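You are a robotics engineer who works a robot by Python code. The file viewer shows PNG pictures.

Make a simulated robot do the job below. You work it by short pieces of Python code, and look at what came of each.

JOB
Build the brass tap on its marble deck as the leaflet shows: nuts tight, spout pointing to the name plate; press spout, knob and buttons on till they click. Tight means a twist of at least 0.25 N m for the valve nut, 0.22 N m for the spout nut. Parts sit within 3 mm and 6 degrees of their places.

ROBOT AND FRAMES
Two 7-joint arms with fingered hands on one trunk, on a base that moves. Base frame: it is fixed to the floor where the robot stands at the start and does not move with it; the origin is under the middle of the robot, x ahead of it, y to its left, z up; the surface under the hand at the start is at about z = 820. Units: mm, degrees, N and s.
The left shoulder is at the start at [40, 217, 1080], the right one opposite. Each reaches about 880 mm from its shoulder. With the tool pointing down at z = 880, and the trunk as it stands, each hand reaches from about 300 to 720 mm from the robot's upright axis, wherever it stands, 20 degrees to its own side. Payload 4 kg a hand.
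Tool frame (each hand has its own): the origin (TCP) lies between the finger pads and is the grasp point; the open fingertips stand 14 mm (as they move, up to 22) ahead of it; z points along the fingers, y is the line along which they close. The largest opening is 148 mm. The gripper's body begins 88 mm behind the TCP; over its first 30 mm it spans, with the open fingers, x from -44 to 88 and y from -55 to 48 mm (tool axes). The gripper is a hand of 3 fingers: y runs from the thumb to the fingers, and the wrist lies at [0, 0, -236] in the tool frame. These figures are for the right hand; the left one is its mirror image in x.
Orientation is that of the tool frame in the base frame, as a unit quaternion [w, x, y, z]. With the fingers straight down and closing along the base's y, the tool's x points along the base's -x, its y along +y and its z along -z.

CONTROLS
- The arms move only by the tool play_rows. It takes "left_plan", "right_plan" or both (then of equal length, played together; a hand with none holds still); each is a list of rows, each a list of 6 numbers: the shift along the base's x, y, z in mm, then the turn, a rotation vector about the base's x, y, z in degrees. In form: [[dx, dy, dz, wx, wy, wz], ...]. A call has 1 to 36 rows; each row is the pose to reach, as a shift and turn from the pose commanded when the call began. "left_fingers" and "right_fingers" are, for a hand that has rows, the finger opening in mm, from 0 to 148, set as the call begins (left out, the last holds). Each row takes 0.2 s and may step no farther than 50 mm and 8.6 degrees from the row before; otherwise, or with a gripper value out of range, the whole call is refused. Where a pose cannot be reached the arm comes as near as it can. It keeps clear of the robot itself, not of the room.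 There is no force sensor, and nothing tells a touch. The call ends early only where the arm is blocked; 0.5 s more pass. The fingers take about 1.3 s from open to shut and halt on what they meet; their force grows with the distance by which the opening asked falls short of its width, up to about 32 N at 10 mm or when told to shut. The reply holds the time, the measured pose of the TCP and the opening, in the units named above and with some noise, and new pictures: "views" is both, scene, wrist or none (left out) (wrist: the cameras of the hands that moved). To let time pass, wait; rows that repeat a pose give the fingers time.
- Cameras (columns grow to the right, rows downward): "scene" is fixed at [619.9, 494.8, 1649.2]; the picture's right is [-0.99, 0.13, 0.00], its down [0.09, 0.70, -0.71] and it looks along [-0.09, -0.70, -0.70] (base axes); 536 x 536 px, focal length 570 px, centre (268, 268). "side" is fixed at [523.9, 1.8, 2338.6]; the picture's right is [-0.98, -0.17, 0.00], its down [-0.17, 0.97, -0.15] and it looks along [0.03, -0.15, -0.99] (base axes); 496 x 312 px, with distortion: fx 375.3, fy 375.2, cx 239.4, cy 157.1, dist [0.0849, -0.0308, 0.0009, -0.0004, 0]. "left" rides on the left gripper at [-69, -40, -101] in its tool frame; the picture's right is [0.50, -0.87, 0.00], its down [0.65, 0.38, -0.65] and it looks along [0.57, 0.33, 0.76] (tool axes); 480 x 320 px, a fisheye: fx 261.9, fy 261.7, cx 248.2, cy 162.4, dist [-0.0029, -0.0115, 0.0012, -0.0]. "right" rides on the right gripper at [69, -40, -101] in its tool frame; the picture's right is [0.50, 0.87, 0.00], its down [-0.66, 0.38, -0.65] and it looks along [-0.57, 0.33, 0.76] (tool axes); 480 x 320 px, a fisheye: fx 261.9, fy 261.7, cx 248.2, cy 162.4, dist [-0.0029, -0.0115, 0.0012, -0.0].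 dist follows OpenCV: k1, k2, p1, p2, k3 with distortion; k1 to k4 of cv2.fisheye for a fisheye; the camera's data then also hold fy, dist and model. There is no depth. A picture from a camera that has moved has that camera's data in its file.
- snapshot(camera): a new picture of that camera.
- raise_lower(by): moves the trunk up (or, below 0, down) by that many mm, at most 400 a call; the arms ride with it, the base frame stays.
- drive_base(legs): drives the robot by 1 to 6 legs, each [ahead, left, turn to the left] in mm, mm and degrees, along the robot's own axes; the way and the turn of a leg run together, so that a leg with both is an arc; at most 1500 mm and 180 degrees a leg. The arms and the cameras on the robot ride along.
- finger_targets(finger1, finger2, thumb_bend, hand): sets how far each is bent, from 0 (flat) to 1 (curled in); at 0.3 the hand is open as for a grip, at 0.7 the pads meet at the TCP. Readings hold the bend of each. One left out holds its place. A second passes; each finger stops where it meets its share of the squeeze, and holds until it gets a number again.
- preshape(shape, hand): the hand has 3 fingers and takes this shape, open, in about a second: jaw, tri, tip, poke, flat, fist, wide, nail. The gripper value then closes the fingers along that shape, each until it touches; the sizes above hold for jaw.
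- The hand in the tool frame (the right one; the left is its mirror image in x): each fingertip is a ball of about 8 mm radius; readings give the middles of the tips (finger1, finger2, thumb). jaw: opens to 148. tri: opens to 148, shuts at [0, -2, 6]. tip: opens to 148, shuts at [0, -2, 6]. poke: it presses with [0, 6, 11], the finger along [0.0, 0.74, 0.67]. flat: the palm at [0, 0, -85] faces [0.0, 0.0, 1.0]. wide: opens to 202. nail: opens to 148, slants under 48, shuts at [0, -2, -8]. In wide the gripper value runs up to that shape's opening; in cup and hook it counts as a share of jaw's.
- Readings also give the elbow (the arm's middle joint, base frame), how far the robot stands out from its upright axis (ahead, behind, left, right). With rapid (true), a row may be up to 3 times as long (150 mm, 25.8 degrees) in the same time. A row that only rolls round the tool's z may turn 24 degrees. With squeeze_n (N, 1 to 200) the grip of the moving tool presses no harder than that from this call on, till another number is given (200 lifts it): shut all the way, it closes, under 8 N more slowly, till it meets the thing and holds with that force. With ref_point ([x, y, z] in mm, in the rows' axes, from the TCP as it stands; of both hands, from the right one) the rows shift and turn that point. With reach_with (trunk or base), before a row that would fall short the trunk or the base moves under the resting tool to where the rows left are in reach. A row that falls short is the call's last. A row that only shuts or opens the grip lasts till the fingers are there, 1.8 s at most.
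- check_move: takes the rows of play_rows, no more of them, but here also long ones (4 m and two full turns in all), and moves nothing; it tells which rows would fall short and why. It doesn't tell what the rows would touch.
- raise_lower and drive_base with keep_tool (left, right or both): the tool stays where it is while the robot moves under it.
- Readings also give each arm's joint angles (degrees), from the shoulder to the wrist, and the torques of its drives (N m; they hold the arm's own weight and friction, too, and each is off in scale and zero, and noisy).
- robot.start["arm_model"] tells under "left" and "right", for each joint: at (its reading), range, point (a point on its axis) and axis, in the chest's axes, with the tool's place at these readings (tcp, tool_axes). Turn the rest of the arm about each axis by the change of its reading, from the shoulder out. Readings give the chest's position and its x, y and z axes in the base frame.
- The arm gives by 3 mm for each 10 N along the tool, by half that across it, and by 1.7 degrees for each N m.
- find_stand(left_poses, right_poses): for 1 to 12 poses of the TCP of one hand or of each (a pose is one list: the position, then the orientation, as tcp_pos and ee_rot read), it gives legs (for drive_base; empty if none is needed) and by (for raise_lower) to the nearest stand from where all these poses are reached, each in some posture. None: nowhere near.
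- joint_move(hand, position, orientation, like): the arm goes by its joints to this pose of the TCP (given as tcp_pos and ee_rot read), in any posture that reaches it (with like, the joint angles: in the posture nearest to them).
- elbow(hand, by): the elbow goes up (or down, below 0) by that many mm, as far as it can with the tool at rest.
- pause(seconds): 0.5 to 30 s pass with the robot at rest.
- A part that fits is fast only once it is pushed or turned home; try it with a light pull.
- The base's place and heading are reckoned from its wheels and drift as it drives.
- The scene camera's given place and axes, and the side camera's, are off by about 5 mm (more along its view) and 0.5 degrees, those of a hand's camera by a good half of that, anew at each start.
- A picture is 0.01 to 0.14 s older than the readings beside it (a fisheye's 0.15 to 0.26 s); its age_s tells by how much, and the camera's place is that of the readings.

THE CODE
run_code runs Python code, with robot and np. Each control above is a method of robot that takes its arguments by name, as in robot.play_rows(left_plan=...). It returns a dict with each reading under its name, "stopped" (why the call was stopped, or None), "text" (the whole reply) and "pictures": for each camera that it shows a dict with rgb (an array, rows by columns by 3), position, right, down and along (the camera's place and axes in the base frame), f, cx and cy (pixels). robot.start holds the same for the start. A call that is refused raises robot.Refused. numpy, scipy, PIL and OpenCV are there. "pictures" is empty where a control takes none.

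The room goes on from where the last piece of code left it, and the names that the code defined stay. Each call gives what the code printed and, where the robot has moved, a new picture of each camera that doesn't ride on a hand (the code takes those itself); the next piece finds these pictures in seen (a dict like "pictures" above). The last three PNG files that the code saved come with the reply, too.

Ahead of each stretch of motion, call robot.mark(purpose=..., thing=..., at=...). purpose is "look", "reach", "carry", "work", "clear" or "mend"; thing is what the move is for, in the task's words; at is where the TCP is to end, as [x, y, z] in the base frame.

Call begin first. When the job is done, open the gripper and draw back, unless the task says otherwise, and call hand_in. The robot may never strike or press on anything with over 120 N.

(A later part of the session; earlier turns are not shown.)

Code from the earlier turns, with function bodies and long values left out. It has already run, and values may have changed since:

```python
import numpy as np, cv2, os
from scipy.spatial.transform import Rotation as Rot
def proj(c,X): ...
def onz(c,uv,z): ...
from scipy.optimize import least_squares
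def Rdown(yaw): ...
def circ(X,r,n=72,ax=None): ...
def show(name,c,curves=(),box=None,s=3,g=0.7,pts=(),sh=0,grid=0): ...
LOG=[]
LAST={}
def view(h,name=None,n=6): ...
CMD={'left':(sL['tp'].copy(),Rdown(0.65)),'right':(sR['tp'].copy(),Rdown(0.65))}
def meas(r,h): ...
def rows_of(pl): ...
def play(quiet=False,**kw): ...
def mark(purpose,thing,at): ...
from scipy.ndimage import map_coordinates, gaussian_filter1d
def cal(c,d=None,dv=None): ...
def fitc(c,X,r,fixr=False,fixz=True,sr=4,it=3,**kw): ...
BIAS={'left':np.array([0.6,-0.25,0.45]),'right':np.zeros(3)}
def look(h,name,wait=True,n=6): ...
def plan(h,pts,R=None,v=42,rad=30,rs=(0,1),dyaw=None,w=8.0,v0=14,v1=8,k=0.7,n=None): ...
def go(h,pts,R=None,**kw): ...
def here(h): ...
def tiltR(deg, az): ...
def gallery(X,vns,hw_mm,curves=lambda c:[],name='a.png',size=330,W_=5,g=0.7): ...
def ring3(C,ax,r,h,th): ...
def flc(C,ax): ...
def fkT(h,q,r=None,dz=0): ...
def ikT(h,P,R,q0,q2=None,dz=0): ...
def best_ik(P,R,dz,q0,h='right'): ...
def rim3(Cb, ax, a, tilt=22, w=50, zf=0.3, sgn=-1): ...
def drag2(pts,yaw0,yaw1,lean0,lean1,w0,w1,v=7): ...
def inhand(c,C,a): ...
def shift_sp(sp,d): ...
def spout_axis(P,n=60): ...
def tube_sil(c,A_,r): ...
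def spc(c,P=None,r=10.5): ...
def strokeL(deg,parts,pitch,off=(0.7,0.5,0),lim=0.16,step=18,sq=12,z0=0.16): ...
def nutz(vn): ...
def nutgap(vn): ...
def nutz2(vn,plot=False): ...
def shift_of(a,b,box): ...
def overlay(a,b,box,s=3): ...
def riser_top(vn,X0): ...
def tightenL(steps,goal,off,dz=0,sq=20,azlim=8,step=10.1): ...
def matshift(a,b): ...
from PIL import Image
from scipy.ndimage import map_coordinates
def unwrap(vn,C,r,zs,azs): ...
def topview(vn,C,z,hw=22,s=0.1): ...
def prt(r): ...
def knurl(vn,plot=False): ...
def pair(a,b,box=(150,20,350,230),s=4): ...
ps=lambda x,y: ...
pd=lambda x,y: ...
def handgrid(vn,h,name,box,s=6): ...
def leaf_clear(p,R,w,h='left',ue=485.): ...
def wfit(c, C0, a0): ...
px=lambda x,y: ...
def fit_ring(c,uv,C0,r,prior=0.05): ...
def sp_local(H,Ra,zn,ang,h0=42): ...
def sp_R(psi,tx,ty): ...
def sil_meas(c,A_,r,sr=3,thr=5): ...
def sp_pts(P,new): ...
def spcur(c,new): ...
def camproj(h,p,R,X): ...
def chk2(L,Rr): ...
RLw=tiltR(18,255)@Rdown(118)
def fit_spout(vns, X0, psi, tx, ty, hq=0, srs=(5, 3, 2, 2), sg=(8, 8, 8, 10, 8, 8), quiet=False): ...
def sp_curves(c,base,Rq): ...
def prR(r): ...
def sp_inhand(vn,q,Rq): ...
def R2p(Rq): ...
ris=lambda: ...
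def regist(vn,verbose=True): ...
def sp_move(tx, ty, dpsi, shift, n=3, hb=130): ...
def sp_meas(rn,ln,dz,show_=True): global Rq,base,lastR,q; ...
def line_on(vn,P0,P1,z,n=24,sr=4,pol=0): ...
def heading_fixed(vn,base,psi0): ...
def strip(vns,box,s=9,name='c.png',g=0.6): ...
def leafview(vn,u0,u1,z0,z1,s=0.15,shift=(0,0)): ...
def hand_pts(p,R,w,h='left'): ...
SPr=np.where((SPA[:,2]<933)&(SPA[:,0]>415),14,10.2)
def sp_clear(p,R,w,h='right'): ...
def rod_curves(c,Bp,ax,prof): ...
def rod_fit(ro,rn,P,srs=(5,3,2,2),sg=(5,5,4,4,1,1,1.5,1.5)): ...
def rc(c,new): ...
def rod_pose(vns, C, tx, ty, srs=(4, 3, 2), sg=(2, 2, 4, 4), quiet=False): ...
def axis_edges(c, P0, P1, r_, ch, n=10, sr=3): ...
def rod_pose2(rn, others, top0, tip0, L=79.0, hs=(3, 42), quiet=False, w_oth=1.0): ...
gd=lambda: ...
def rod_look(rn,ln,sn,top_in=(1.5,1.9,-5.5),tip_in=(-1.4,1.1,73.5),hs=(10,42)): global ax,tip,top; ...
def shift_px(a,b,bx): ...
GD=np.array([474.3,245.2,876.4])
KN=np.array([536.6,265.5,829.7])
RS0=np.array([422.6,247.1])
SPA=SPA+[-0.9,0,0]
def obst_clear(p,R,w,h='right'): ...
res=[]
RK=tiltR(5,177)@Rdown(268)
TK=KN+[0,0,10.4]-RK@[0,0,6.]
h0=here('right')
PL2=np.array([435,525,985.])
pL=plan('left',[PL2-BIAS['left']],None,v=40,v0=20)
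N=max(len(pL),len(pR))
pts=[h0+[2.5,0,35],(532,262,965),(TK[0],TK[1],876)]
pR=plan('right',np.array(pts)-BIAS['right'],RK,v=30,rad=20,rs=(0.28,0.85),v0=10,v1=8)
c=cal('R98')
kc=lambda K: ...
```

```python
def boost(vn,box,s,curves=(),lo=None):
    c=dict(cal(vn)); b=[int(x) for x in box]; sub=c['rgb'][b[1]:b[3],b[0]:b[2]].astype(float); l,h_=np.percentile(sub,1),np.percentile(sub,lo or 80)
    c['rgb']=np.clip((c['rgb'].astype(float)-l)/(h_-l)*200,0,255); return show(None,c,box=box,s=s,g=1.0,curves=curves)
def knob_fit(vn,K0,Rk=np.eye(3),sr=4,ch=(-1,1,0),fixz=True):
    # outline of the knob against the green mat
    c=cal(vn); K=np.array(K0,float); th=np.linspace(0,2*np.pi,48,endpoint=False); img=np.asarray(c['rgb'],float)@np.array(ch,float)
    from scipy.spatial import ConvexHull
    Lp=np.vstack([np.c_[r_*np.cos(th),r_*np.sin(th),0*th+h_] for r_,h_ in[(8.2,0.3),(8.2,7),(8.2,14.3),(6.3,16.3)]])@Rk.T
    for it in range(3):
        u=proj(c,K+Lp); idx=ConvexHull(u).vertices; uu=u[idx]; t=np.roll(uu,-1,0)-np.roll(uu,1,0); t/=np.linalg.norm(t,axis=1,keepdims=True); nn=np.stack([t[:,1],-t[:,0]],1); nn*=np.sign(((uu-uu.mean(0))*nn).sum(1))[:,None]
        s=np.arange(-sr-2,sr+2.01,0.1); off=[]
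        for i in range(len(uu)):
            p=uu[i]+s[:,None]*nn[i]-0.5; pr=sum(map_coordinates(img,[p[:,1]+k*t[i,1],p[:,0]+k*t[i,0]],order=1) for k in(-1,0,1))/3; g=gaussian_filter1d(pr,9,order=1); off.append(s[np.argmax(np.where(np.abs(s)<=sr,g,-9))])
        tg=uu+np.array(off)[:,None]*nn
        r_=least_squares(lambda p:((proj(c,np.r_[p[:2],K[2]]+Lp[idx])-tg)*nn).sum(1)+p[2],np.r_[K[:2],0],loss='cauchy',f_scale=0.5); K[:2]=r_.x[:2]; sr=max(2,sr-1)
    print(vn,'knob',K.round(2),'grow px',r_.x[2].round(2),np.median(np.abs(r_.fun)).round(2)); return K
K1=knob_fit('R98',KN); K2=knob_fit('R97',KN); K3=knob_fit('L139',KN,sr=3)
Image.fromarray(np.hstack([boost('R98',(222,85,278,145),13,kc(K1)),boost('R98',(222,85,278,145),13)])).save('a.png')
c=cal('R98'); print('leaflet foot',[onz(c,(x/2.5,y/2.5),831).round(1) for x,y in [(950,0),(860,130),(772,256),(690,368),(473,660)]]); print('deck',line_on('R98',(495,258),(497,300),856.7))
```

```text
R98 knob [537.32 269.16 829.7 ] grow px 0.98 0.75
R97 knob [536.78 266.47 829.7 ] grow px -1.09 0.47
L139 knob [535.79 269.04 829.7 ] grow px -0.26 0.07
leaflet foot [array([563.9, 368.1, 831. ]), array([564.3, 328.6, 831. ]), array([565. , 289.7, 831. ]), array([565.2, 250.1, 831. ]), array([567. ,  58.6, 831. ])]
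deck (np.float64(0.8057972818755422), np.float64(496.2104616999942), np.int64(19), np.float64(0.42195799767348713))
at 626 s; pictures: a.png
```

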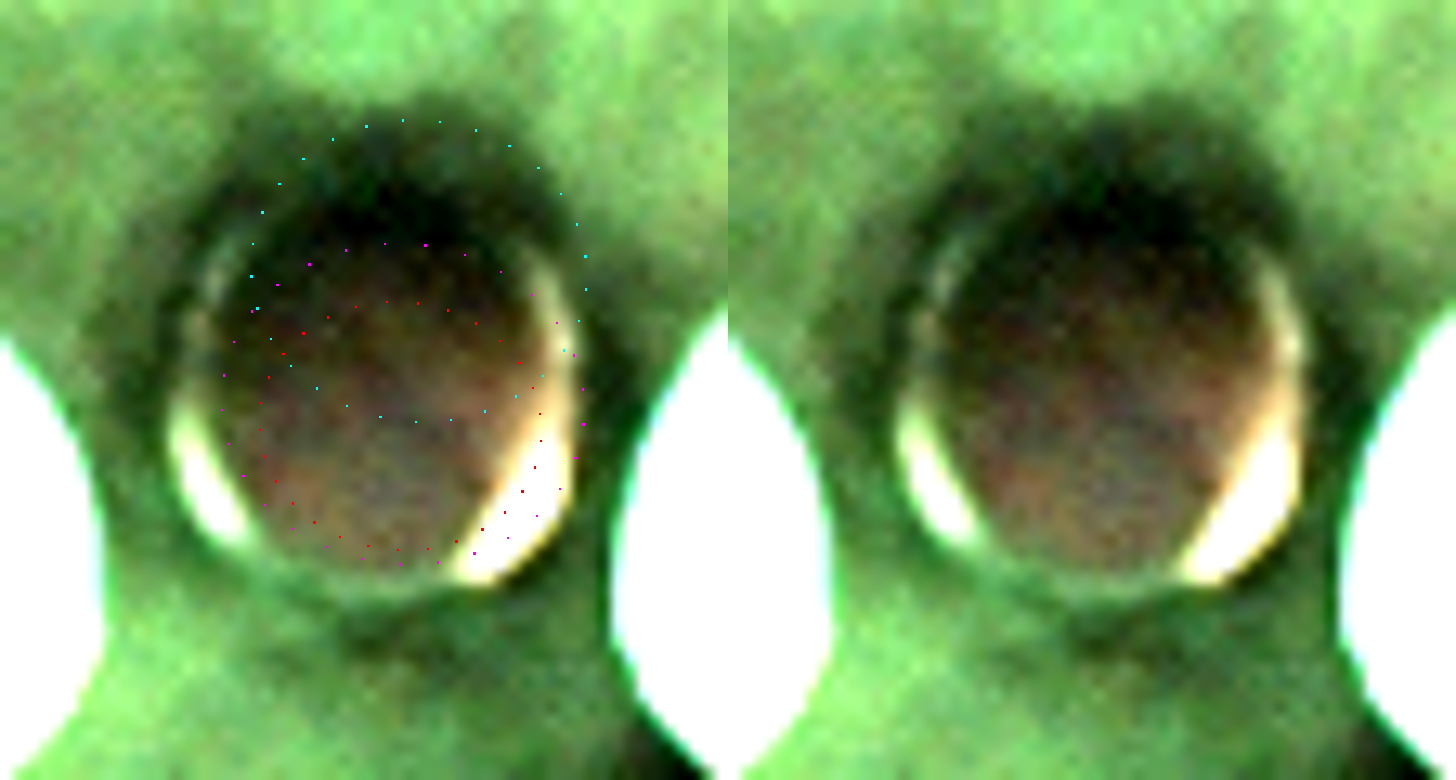

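```python
KN=np.array([536.8,266.5,829.7]); mark('reach','knob',(537.3,266.5,846.2))
pl=[(np.array([-1.9,0.7,0])*min(1,f*2)+[0,0,-30.2*f],np.zeros(3)) for f in (0.25,0.6,0.85,1)]
r=play(right=pl,right_fingers=23,squeeze_n=3.5,quiet=True); prR(r)
look('right','R99',n=8); look('left','L140',wait=False,n=6); c=cal('R99'); print((c['tR'].T@(KN+[0,0,10.4]-c['tp'])).round(2))
Image.fromarray(np.hstack([boost('R99',(210,100,290,180),10,kc(KN),lo=55),boost('R99',(210,100,290,180),10,lo=55)])).save('a.png'); show('b.png',c,s=2.5,g=0.55)
gallery(KN+[0,0,15],['L140'],60,name='c.png',size=800,g=0.5,curves=lambda c:kc(KN))
```

```text
627.5 [535.6 266.7 845.5] yaw -91.9 lag [0.13 0.14 0.04] tq [19.82, -0.19, 6.08, -1.57, 0.17, 0.08, -0.13] err [-1.1  1.   1.4] az [ 30. 149. -89.] rho [17.6 17.9 19.4] z [6.5 6.7 6.6] w 22.5
R99 tcp [536.29 266.1  846.2 ] err [-0.43  0.43  2.1 ] rerr [0.08 0.11 0.04] read-cam [ 1.15  2.33 -1.01] w 22.5
L140 tcp [436.34 525.66 985.09] err [2.34 0.16 0.89] rerr [ 0.02  0.14 -0.  ] read-cam [-0.77  1.14 -0.65] w 40.5
[0.4  1.04 6.04]
at 628 s; pictures: scene, side, a.png, b.png, c.png
```

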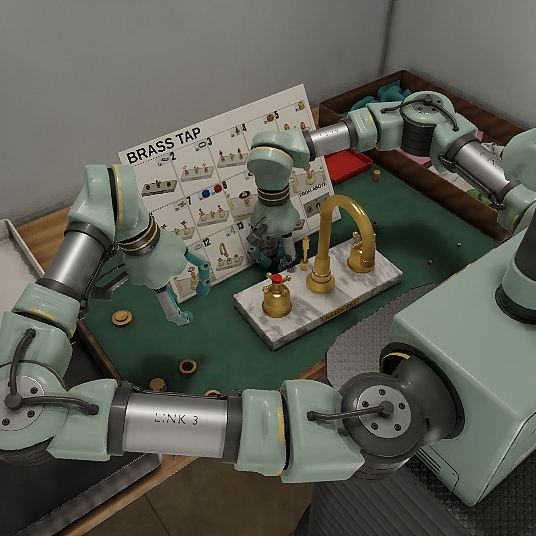

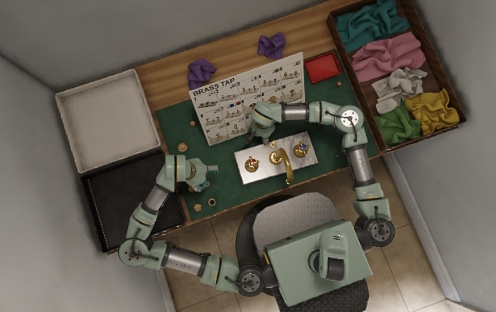

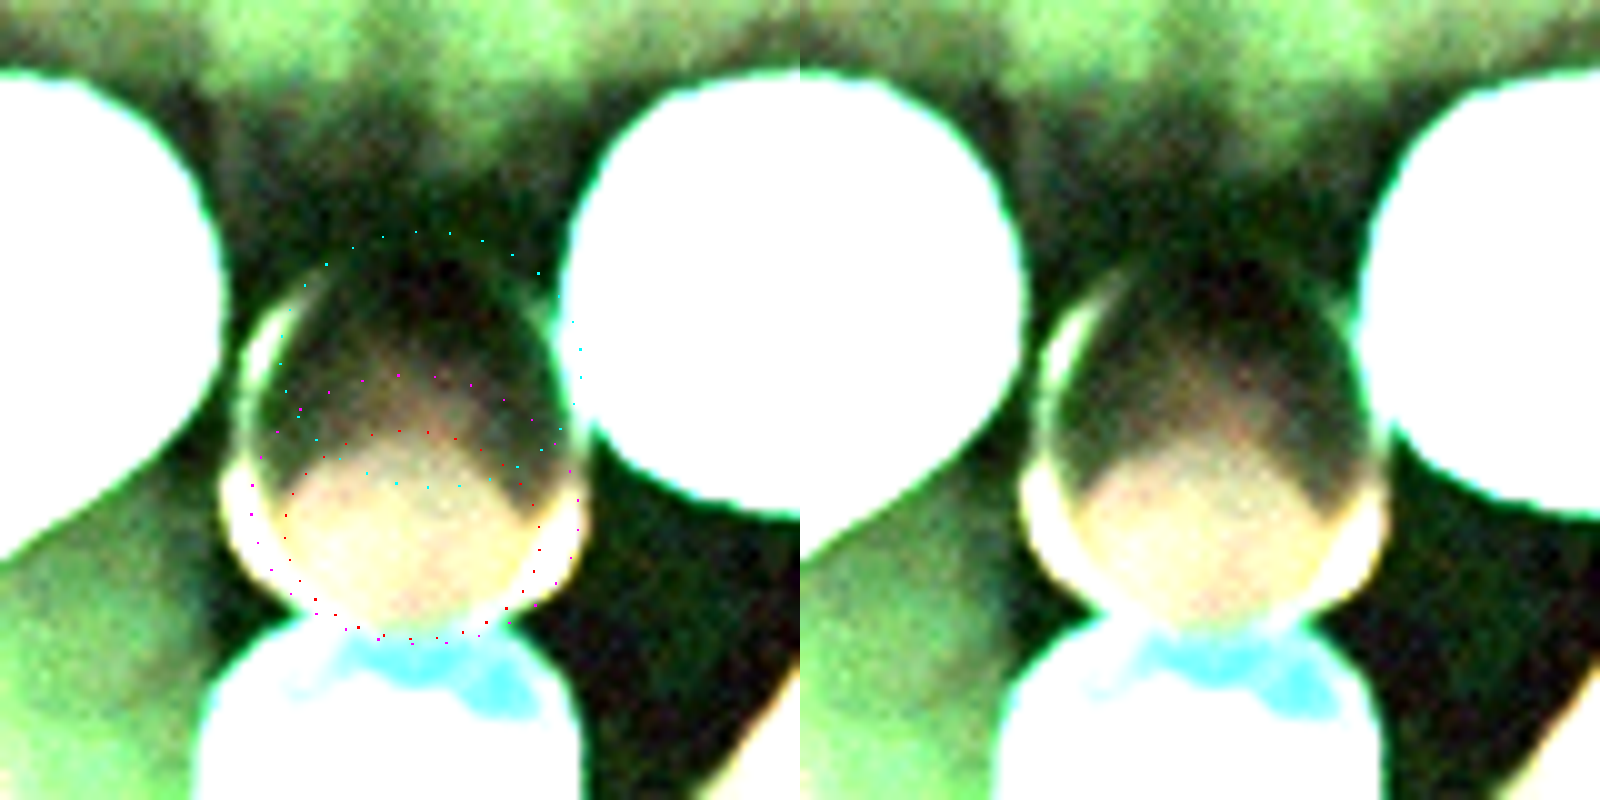

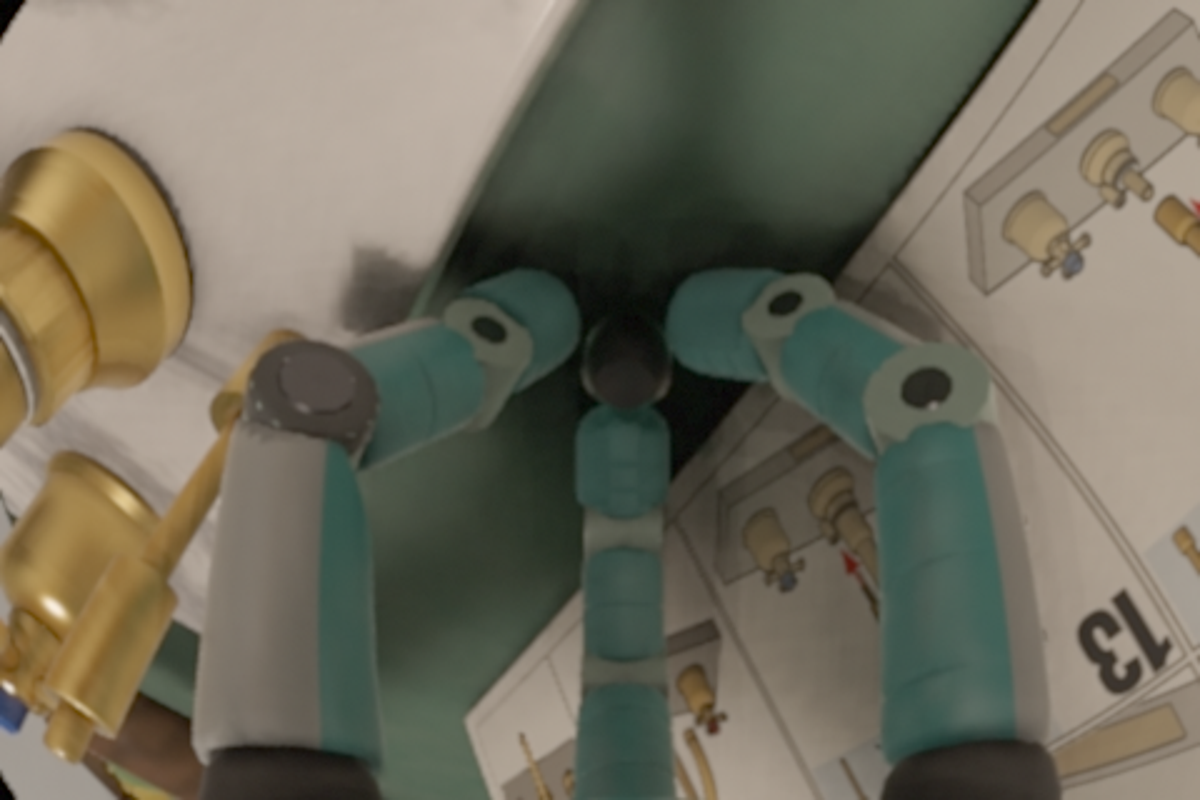

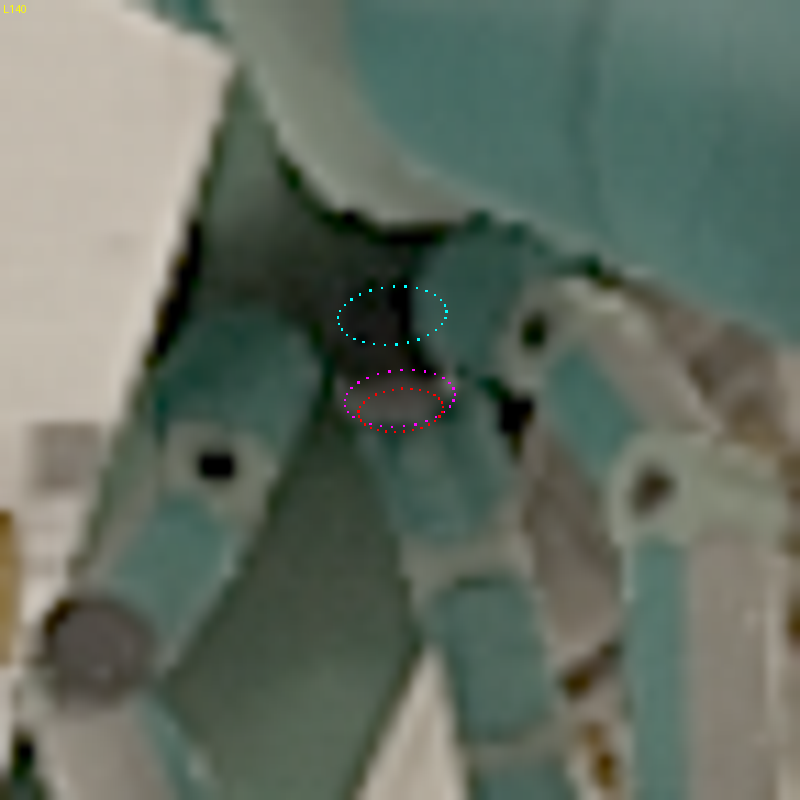

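```python
r=play(right=[(np.array([0.4,0.2,0]),np.zeros(3))]*4,right_fingers=8,squeeze_n=3.5,quiet=True); prR(r)
t=np.array(r['right_fingertips']); assert 12.5<np.hypot(t[:,0],t[:,1]).mean()<17.3
mark('carry','knob',(474.3,245.2,963))
r=go('right',[here('right')+[0,0,34]],v=16,v0=8,v1=16,squeeze_n=3,quiet=True); prR(r)
look('right','R100',n=8); look('left','L141',wait=False,n=6); c=cal('R100'); prR(LAST['r'])
Kin=cal('R99')['tR'].T@(KN+[-0.4,-0.2,0]-cal('R99')['tp']); Rkin=cal('R99')['tR'].T
def kcur(c,K,Rk):
    th=np.linspace(0,2*np.pi,36); return [ring3(K,Rk[:,2],8.6,0,th)[0],ring3(K,Rk[:,2],8.6,14.3,th)[0],ring3(K,Rk[:,2],6.4,16.3,th)[0]]
K=c['tp']+c['tR']@Kin
Image.fromarray(np.hstack([boost('R100',(210,100,290,180),10,kcur(c,K,np.eye(3)),lo=70),boost('R100',(210,100,290,180),10,lo=70)])).save('a.png')
gallery(K+[0,0,5],['L141'],45,name='c.png',size=700,g=0.5,curves=lambda c:kcur(c,K,np.eye(3)))
tipx=np.r_[GD[:2],856.7]; prof=[(22,55,2.9),(55,78.5,6),(78.5,86,3.2)]
gallery(np.r_[GD[:2],915],['R98','R99','R100','L141'],42,name='b.png',size=470,g=0.6,curves=lambda c:rod_curves(c,tipx,np.array([0,0,1.]),prof))
```

```text
629.4 [535.6 266.9 845.4] yaw -91.9 lag [0.13 0.14 0.04] tq [20.28, 0.44, 6.14, -1.56, 0.1, 0.05, -0.09] err [-1.5  1.   1.3] az [ 31. 151. -91.] rho [14.7 15.3 15.4] z [5.3 5.6 5.4] w 15.7
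630.5 [533.9 267.3 879.7] yaw -91.9 lag [0.24 0.11 0.03] tq [20.68, 0.07, 6.23, -1.8, 0.18, 0.13, -0.13] err [-3.2  1.4  1.6] az [ 28. 151. -91.] rho [14.1 15.3 15.4] z [5.9 5.6 5.4] w 15.7
R100 tcp [536.47 267.21 879.28] err [-0.65  1.34  1.18] rerr [ 0.12  0.06 -0.  ] read-cam [-1.8   1.23  1.04] w 15.6
L141 tcp [436.34 525.66 985.09] err [2.34 0.16 0.89] rerr [ 0.02  0.14 -0.  ] read-cam [-0.77  1.14 -0.65] w 40.5
631.0 [534.  267.2 879.7] yaw -91.9 lag [0.13 0.14 0.04] tq [20.35, 0.3, 6.09, -1.72, 0.09, 0.03, -0.04] err [-3.1  1.4  1.6] az [ 28. 151. -91.] rho [14.1 15.3 15.4] z [5.9 5.6 5.4] w 15.6
at 631 s; pictures: scene, side, a.png, c.png, b.png
```

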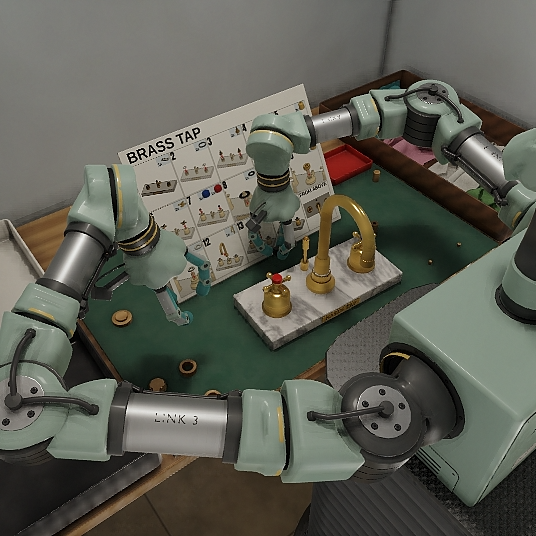

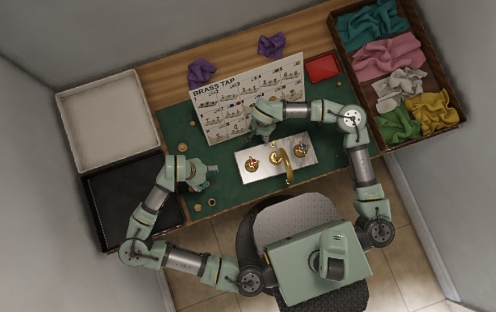

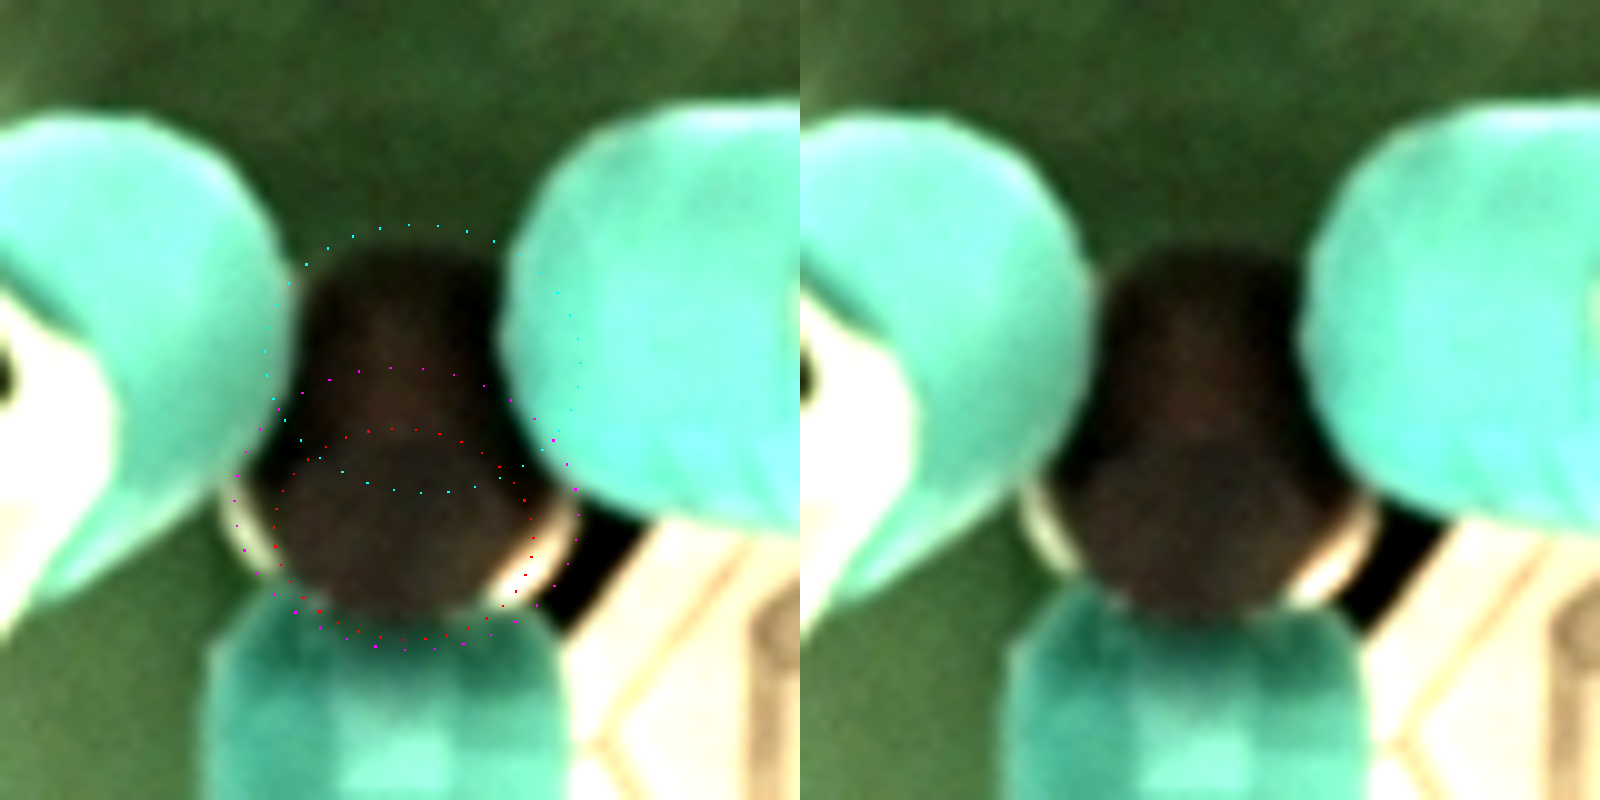

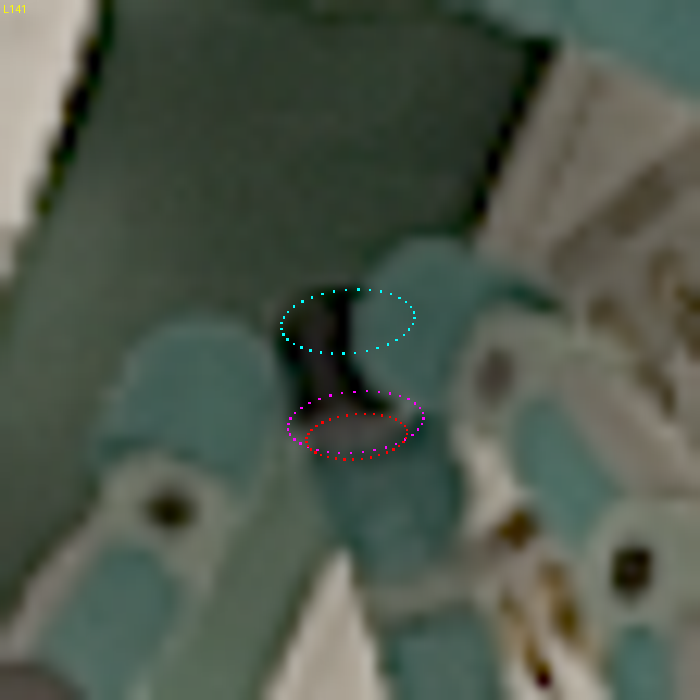

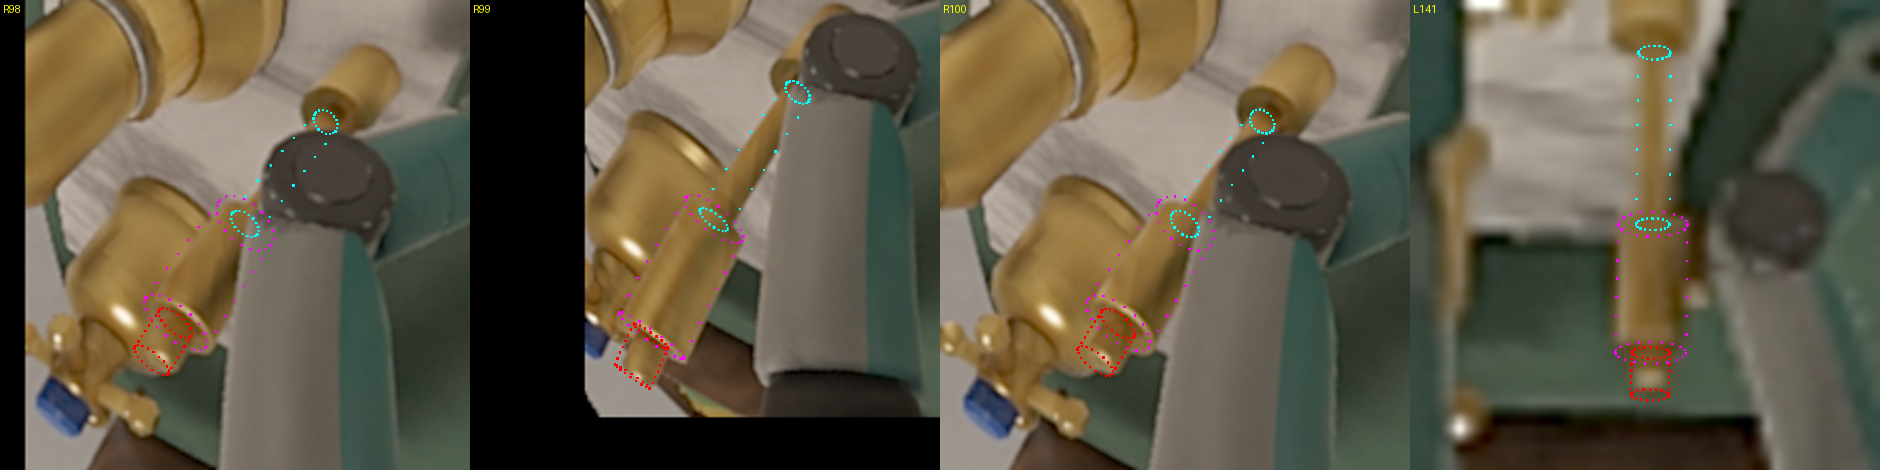

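```python
RN=tiltR(4,177.4)@Rdown(207.4); BIAS['right']=np.array([-1.3,0.6,1.7]); h0=here('right')
PEG=np.array([474.0,245.2,942.3]); tgt=PEG+[0,0,4.5]-RN@[0,0,16.2]; print(tgt)
pts=[(536,266,972),(497,251,972),tgt]
pl=plan('right',np.array(pts)-BIAS['right'],RN,v=32,rad=24,rs=(0.22,0.72),v0=16,v1=6,k=0.6)
for s,rv in pl: print((h0+s).round(),obst_clear(h0+s,Rot.from_rotvec(rv).as_matrix()@CMD['right'][1],16))
print(obst_clear(tgt-[0,0,15],RN,16))
mark('carry','knob',tgt)
r=play(right=pl,squeeze_n=3,quiet=True); prR(r)
def knob_look(rn,ln,sn,kin=(0,0,16.2)):
    look('right',rn,n=6); look('left',ln,wait=False,n=6); view('scene',sn,10); c=cal(rn); K=c['tp']+c['tR']@np.array(kin); print('knob bottom if centred',K.round(2))
    Rk=-c['tR']; cv=lambda c:kcur(c,K,Rk)+rod_curves(c,np.r_[PEG[:2],856.5],np.array([0,0,1.]),prof)
    gallery(PEG,[rn,ln,sn],28,curves=cv,name='a.png',size=620,g=0.5); gallery(PEG,[rn,ln,sn],28,name='b.png',size=620,g=0.5); return K
K=knob_look('R101','L142','S30')
```

```text
[475.129 245.149 962.961]
[536. 266. 894.] [32.1 33.3 10.1 45.3 62.1]
[536. 266. 915.] [50.1 42.9 18.3 49.3 64. ]
[536. 266. 924.] [58.9 44.6 26.4 52.4 63. ]
[536. 266. 934.] [68.  46.6 33.  56.6 64.3]
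[536. 266. 943.] [77.1 48.9 38.9 61.7 67.6]
[536. 266. 953.] [86.3 51.2 42.8 67.2 72.7]
[534. 265. 962.] [94.8 55.6 43.9 66.7 77.9]
[528. 263. 969.] [100.6  62.8  39.5  61.7  79.7]
[519. 260. 972.] [102.2  70.9  32.3  53.9  78.3]
[505. 254. 971.] [100.7  83.   21.1  39.8  72.8]
[489. 249. 968.] [96.1 95.2 12.4 22.8 64.6]
[480. 246. 965.] [ 92.6 101.3  10.4  13.3  57. ]
[475. 245. 963.] [ 90.7 104.6   9.7   8.   52.9]
[75.7 96.9  1.9  5.  46. ]
634.1 [476.1 244.9 963. ] yaw -152.7 lag [ 0.06 -0.11 -0.07] tq [18.05, 0.76, 6.21, -2.41, 0.14, 0.07, -0.1] err [-0.3  0.4  1.7] az [ 29. 151. -91.] rho [16.6 15.3 15.4] z [5.8 5.6 5.4] w 15.8
R101 tcp [476.52 245.3  962.98] err [0.09 0.75 1.72] rerr [ 0.01 -0.1  -0.08] read-cam [1.68 0.34 0.21] w 15.2
L142 tcp [436.34 525.66 985.09] err [2.34 0.16 0.89] rerr [ 0.02  0.14 -0.  ] read-cam [-0.77  1.14 -0.65] w 40.5
knob bottom if centred [475.42 245.36 946.81]
at 635 s; pictures: scene, side, a.png, b.png
```

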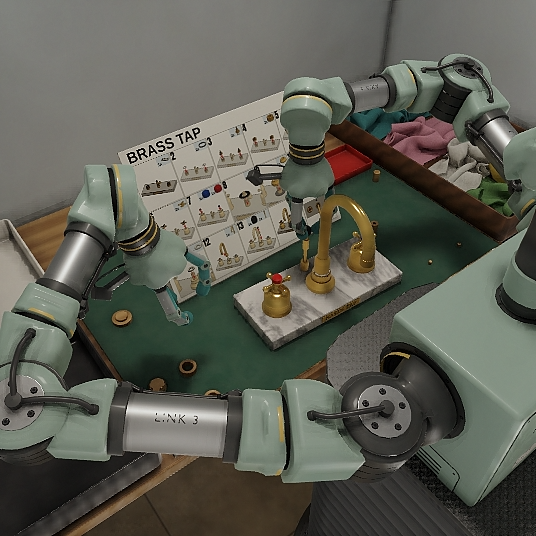

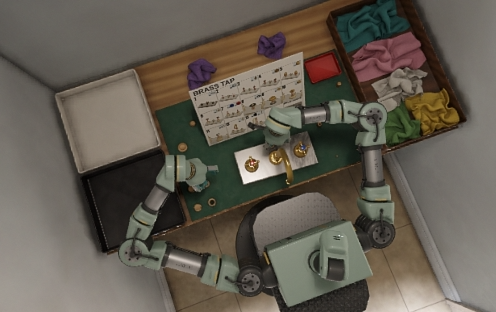

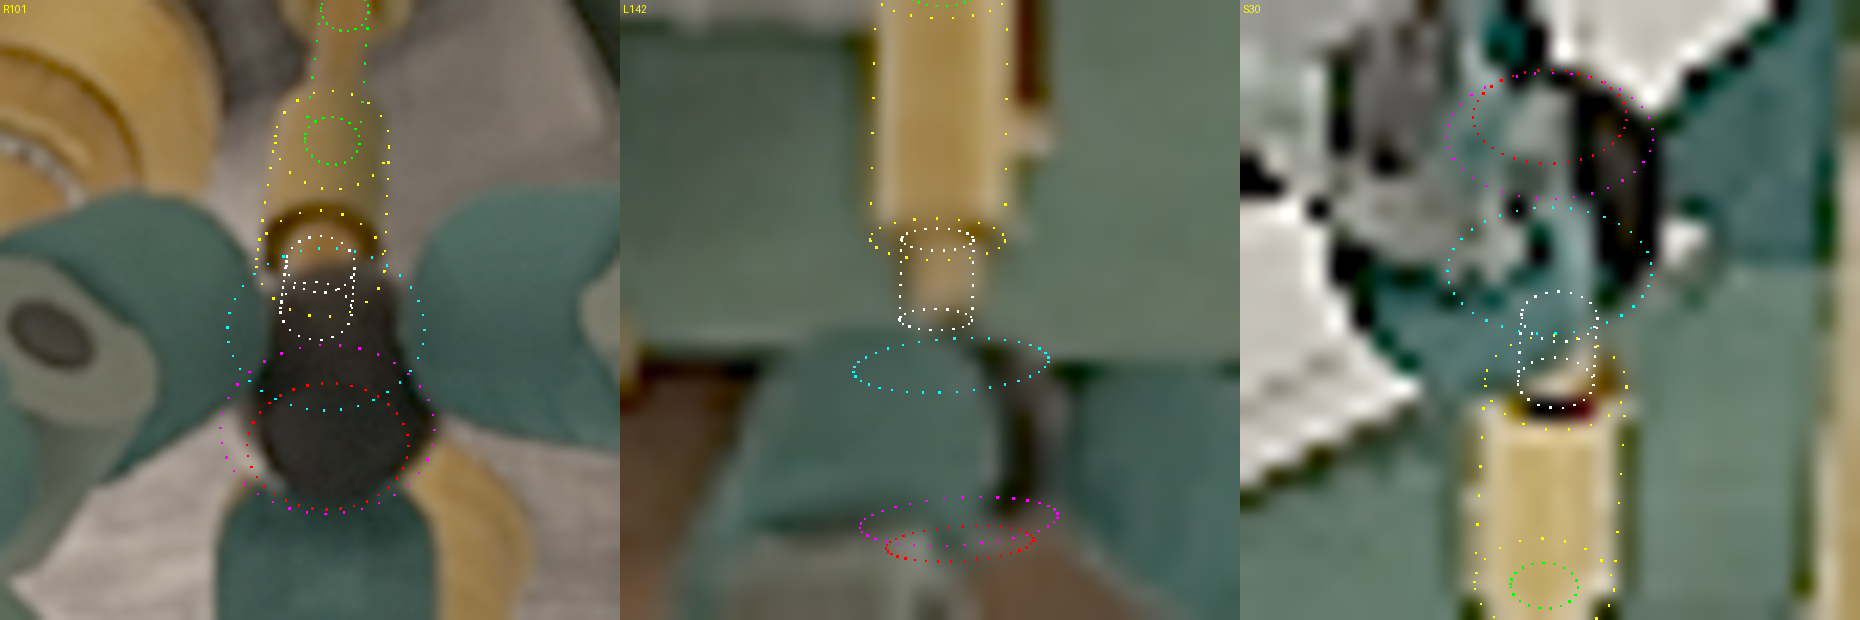

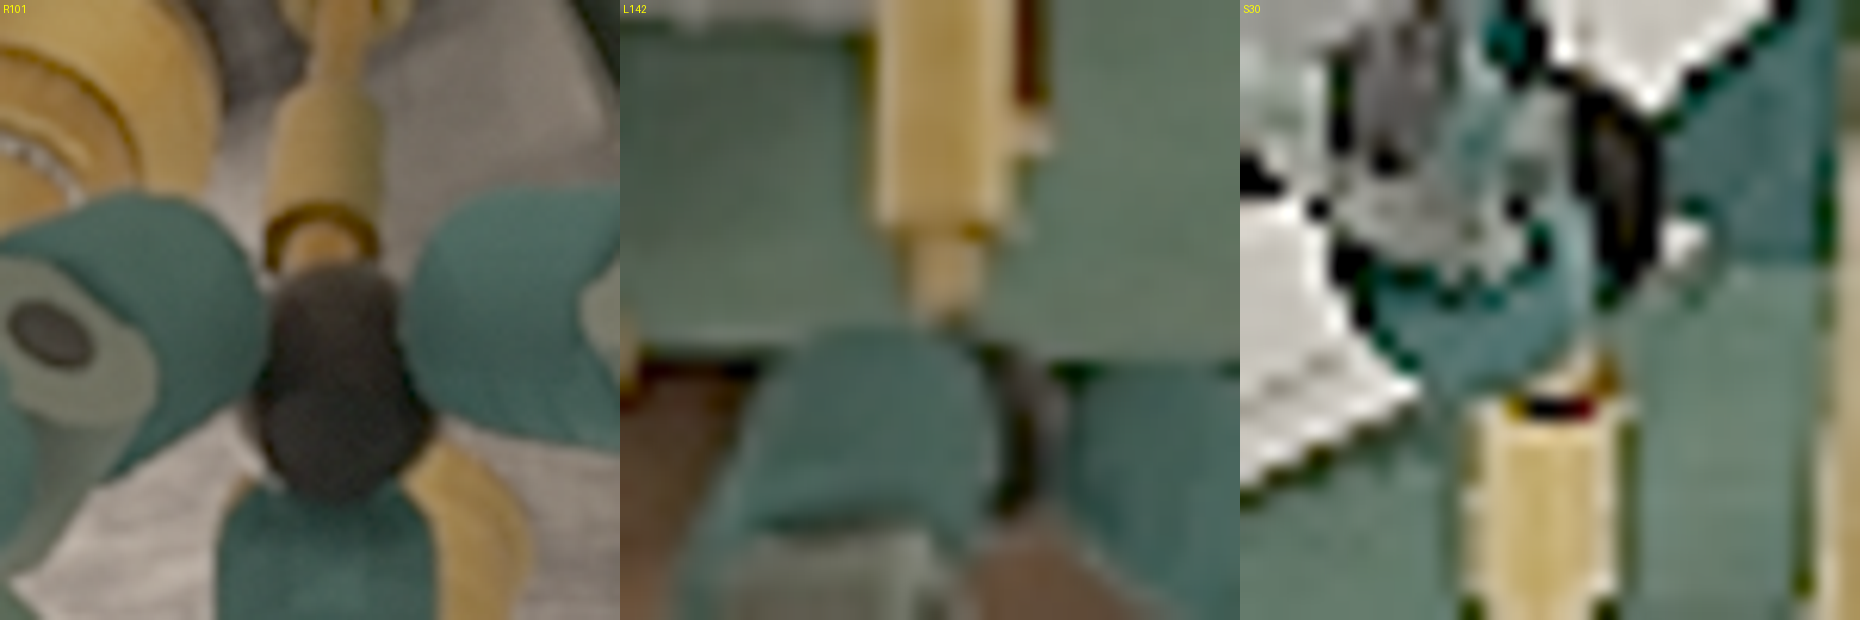

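```python
mark('carry','knob',here('right')+[-2,0.9,-3])
r=play(right=[(np.array([-2.0,0.9,-z]),np.zeros(3)) for z in (1.5,3)],squeeze_n=3,quiet=True); prR(r)
K=knob_look('R102','L143','S31',kin=(0.8,0.6,16.2))
```

```text
635.4 [472.7 246.3 959.9] yaw -152.7 lag [ 0.06 -0.11 -0.07] tq [17.75, 0.81, 6.38, -1.8, 0.0, -0.08, -0.02] err [-1.7  0.8  1.6] az [ 32. 149. -86.] rho [14.8 15.4 14.9] z [6.  5.1 5.8] w 15.3
R102 tcp [473.5  246.44 960.33] err [-0.92  0.99  2.07] rerr [ 0.05 -0.07 -0.05] read-cam [ 1.15  0.46 -0.55] w 15.3
L143 tcp [436.43 525.61 985.09] err [2.43 0.11 0.89] rerr [ 0.02  0.13 -0.  ] read-cam [-0.78  1.14 -0.65] w 40.5
knob bottom if centred [473.38 246.34 944.1 ]
at 636 s; pictures: scene, side, a.png, b.png
```

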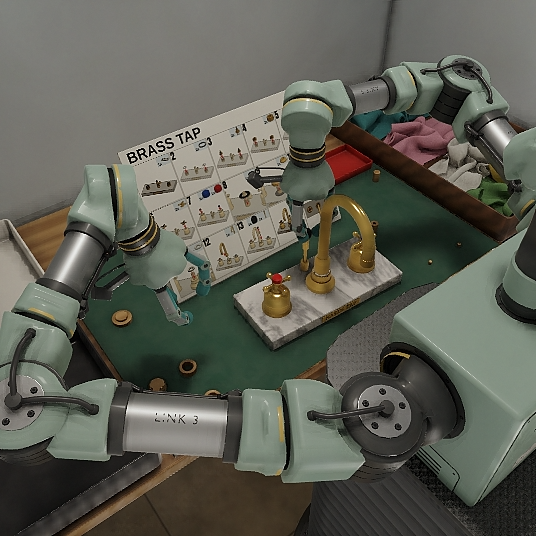

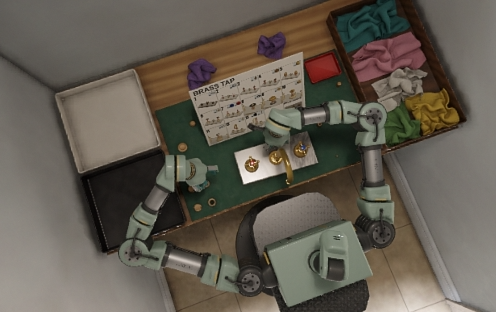

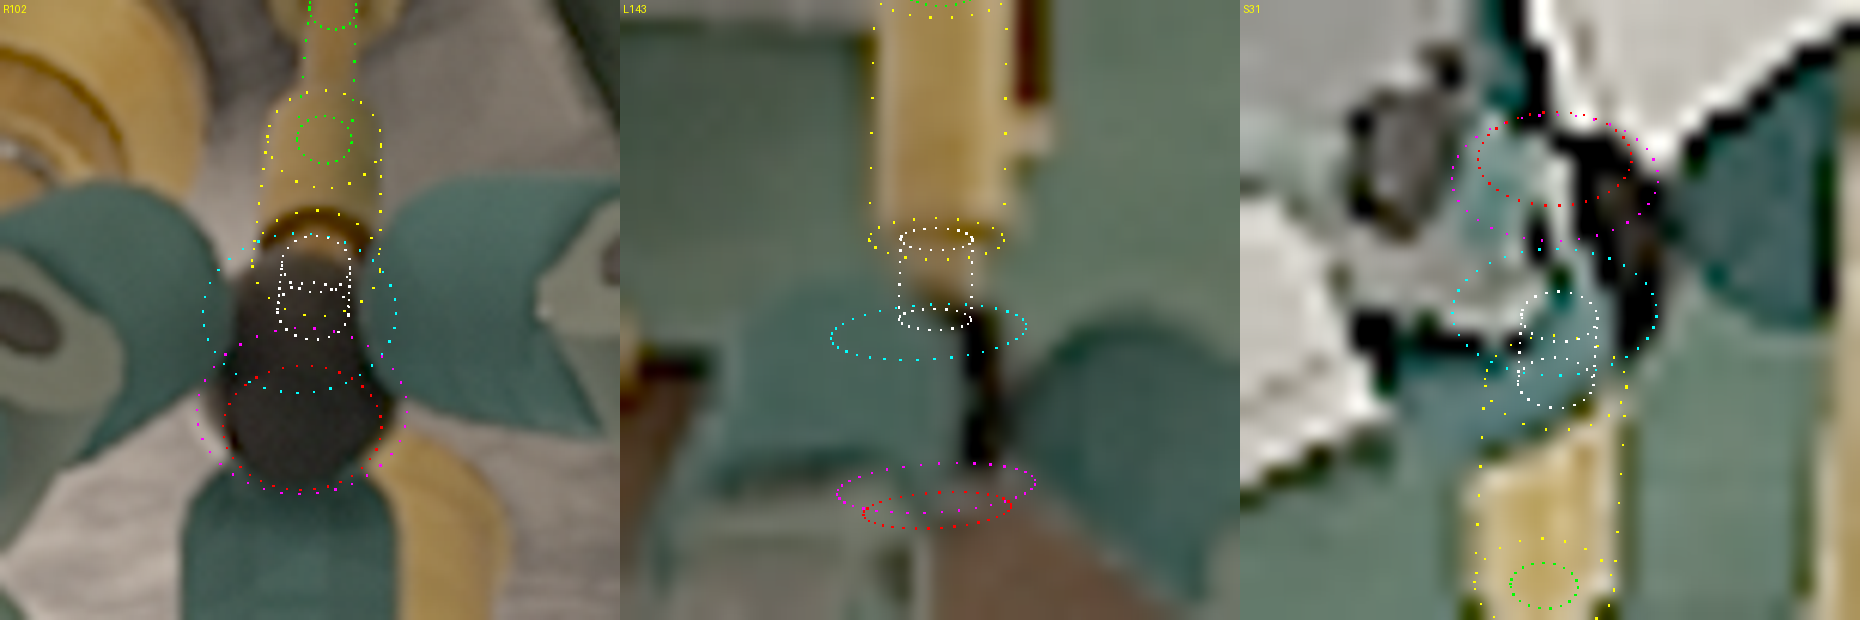

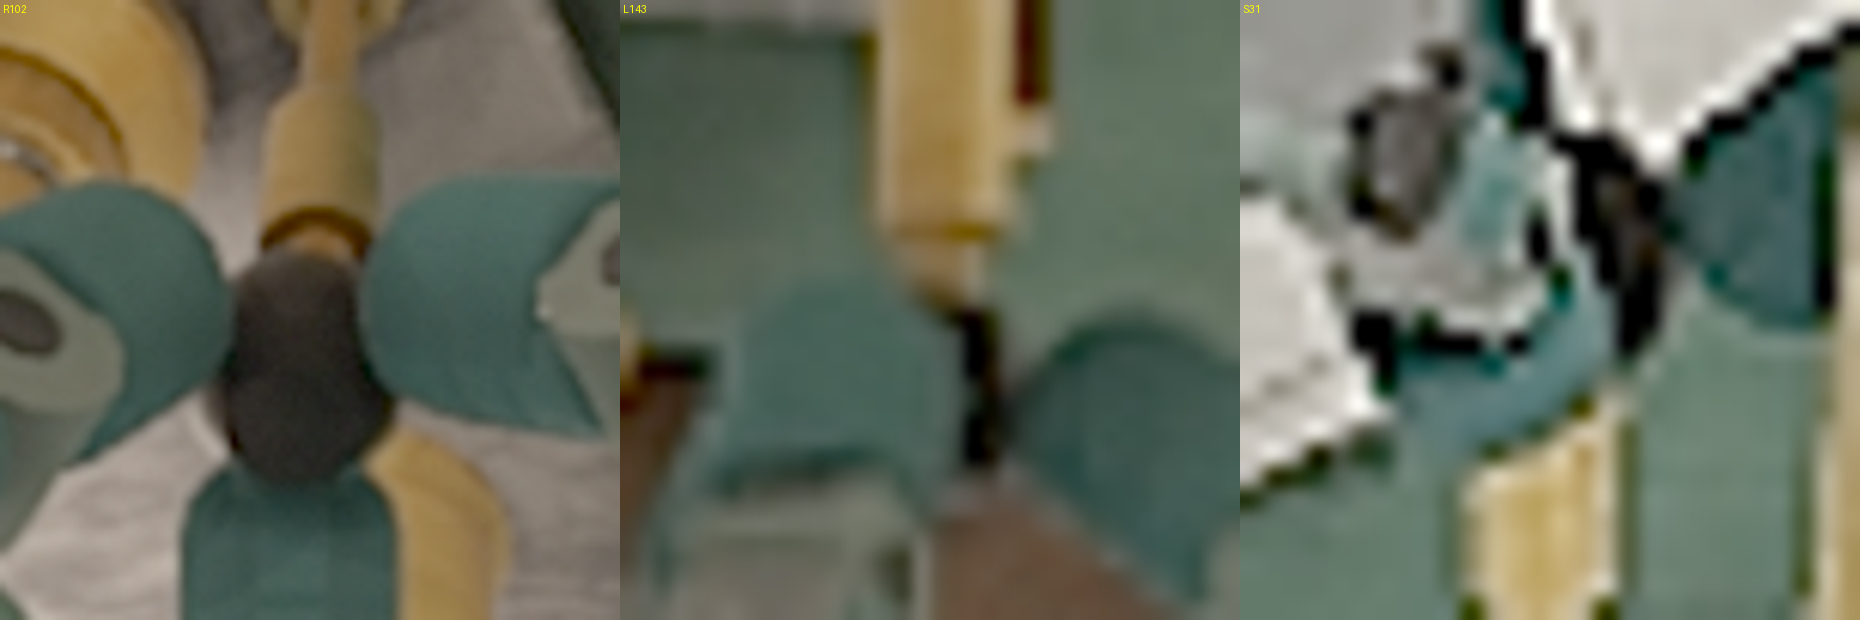

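```python
mark('carry','knob',here('right')+[0.6,-0.6,-6])
r=play(right=[(np.array([0.6,-0.6,-z]),np.zeros(3)) for z in (1,2.5,4.2,6)],squeeze_n=4,quiet=True); prR(r)
K=knob_look('R103','L144','S32',kin=(0.8,0.6,16.2)); prR(LAST['r'])
strip(['R101','R102','R103'],(215,95,285,180),s=8.5,g=0.5)
```

```text
637.1 [473.  244.8 955.6] yaw -152.8 lag [ 0.13 -0.19 -0.18] tq [15.57, -0.14, 4.57, -1.66, -0.01, -0.02, -0.08] err [-2.  -0.   3.3] az [ 30. 149. -86.] rho [13.7 15.8 14.9] z [4.6 5.3 5.8] w 15.6
R103 tcp [473.66 245.02 955.22] err [-1.37  0.17  2.96] rerr [ 0.08 -0.13 -0.07] read-cam [ 0.94  1.26 -0.87] w 14.2
L144 tcp [436.29 525.58 985.09] err [2.29 0.08 0.89] rerr [ 0.02  0.14 -0.  ] read-cam [-0.77  1.14 -0.65] w 40.5
knob bottom if centred [473.56 244.93 938.99]
637.6 [472.8 245.1 954.5] yaw -152.7 lag [ 0.06 -0.11 -0.07] tq [16.08, 0.06, 5.19, -1.47, 0.02, -0.03, -0.05] err [-2.2  0.2  2.2] az [ 29. 150. -90.] rho [14.8 16.  13.8] z [5.2 6.  6.8] w 14.2
at 638 s; pictures: scene, side, a.png, b.png, c.png
```

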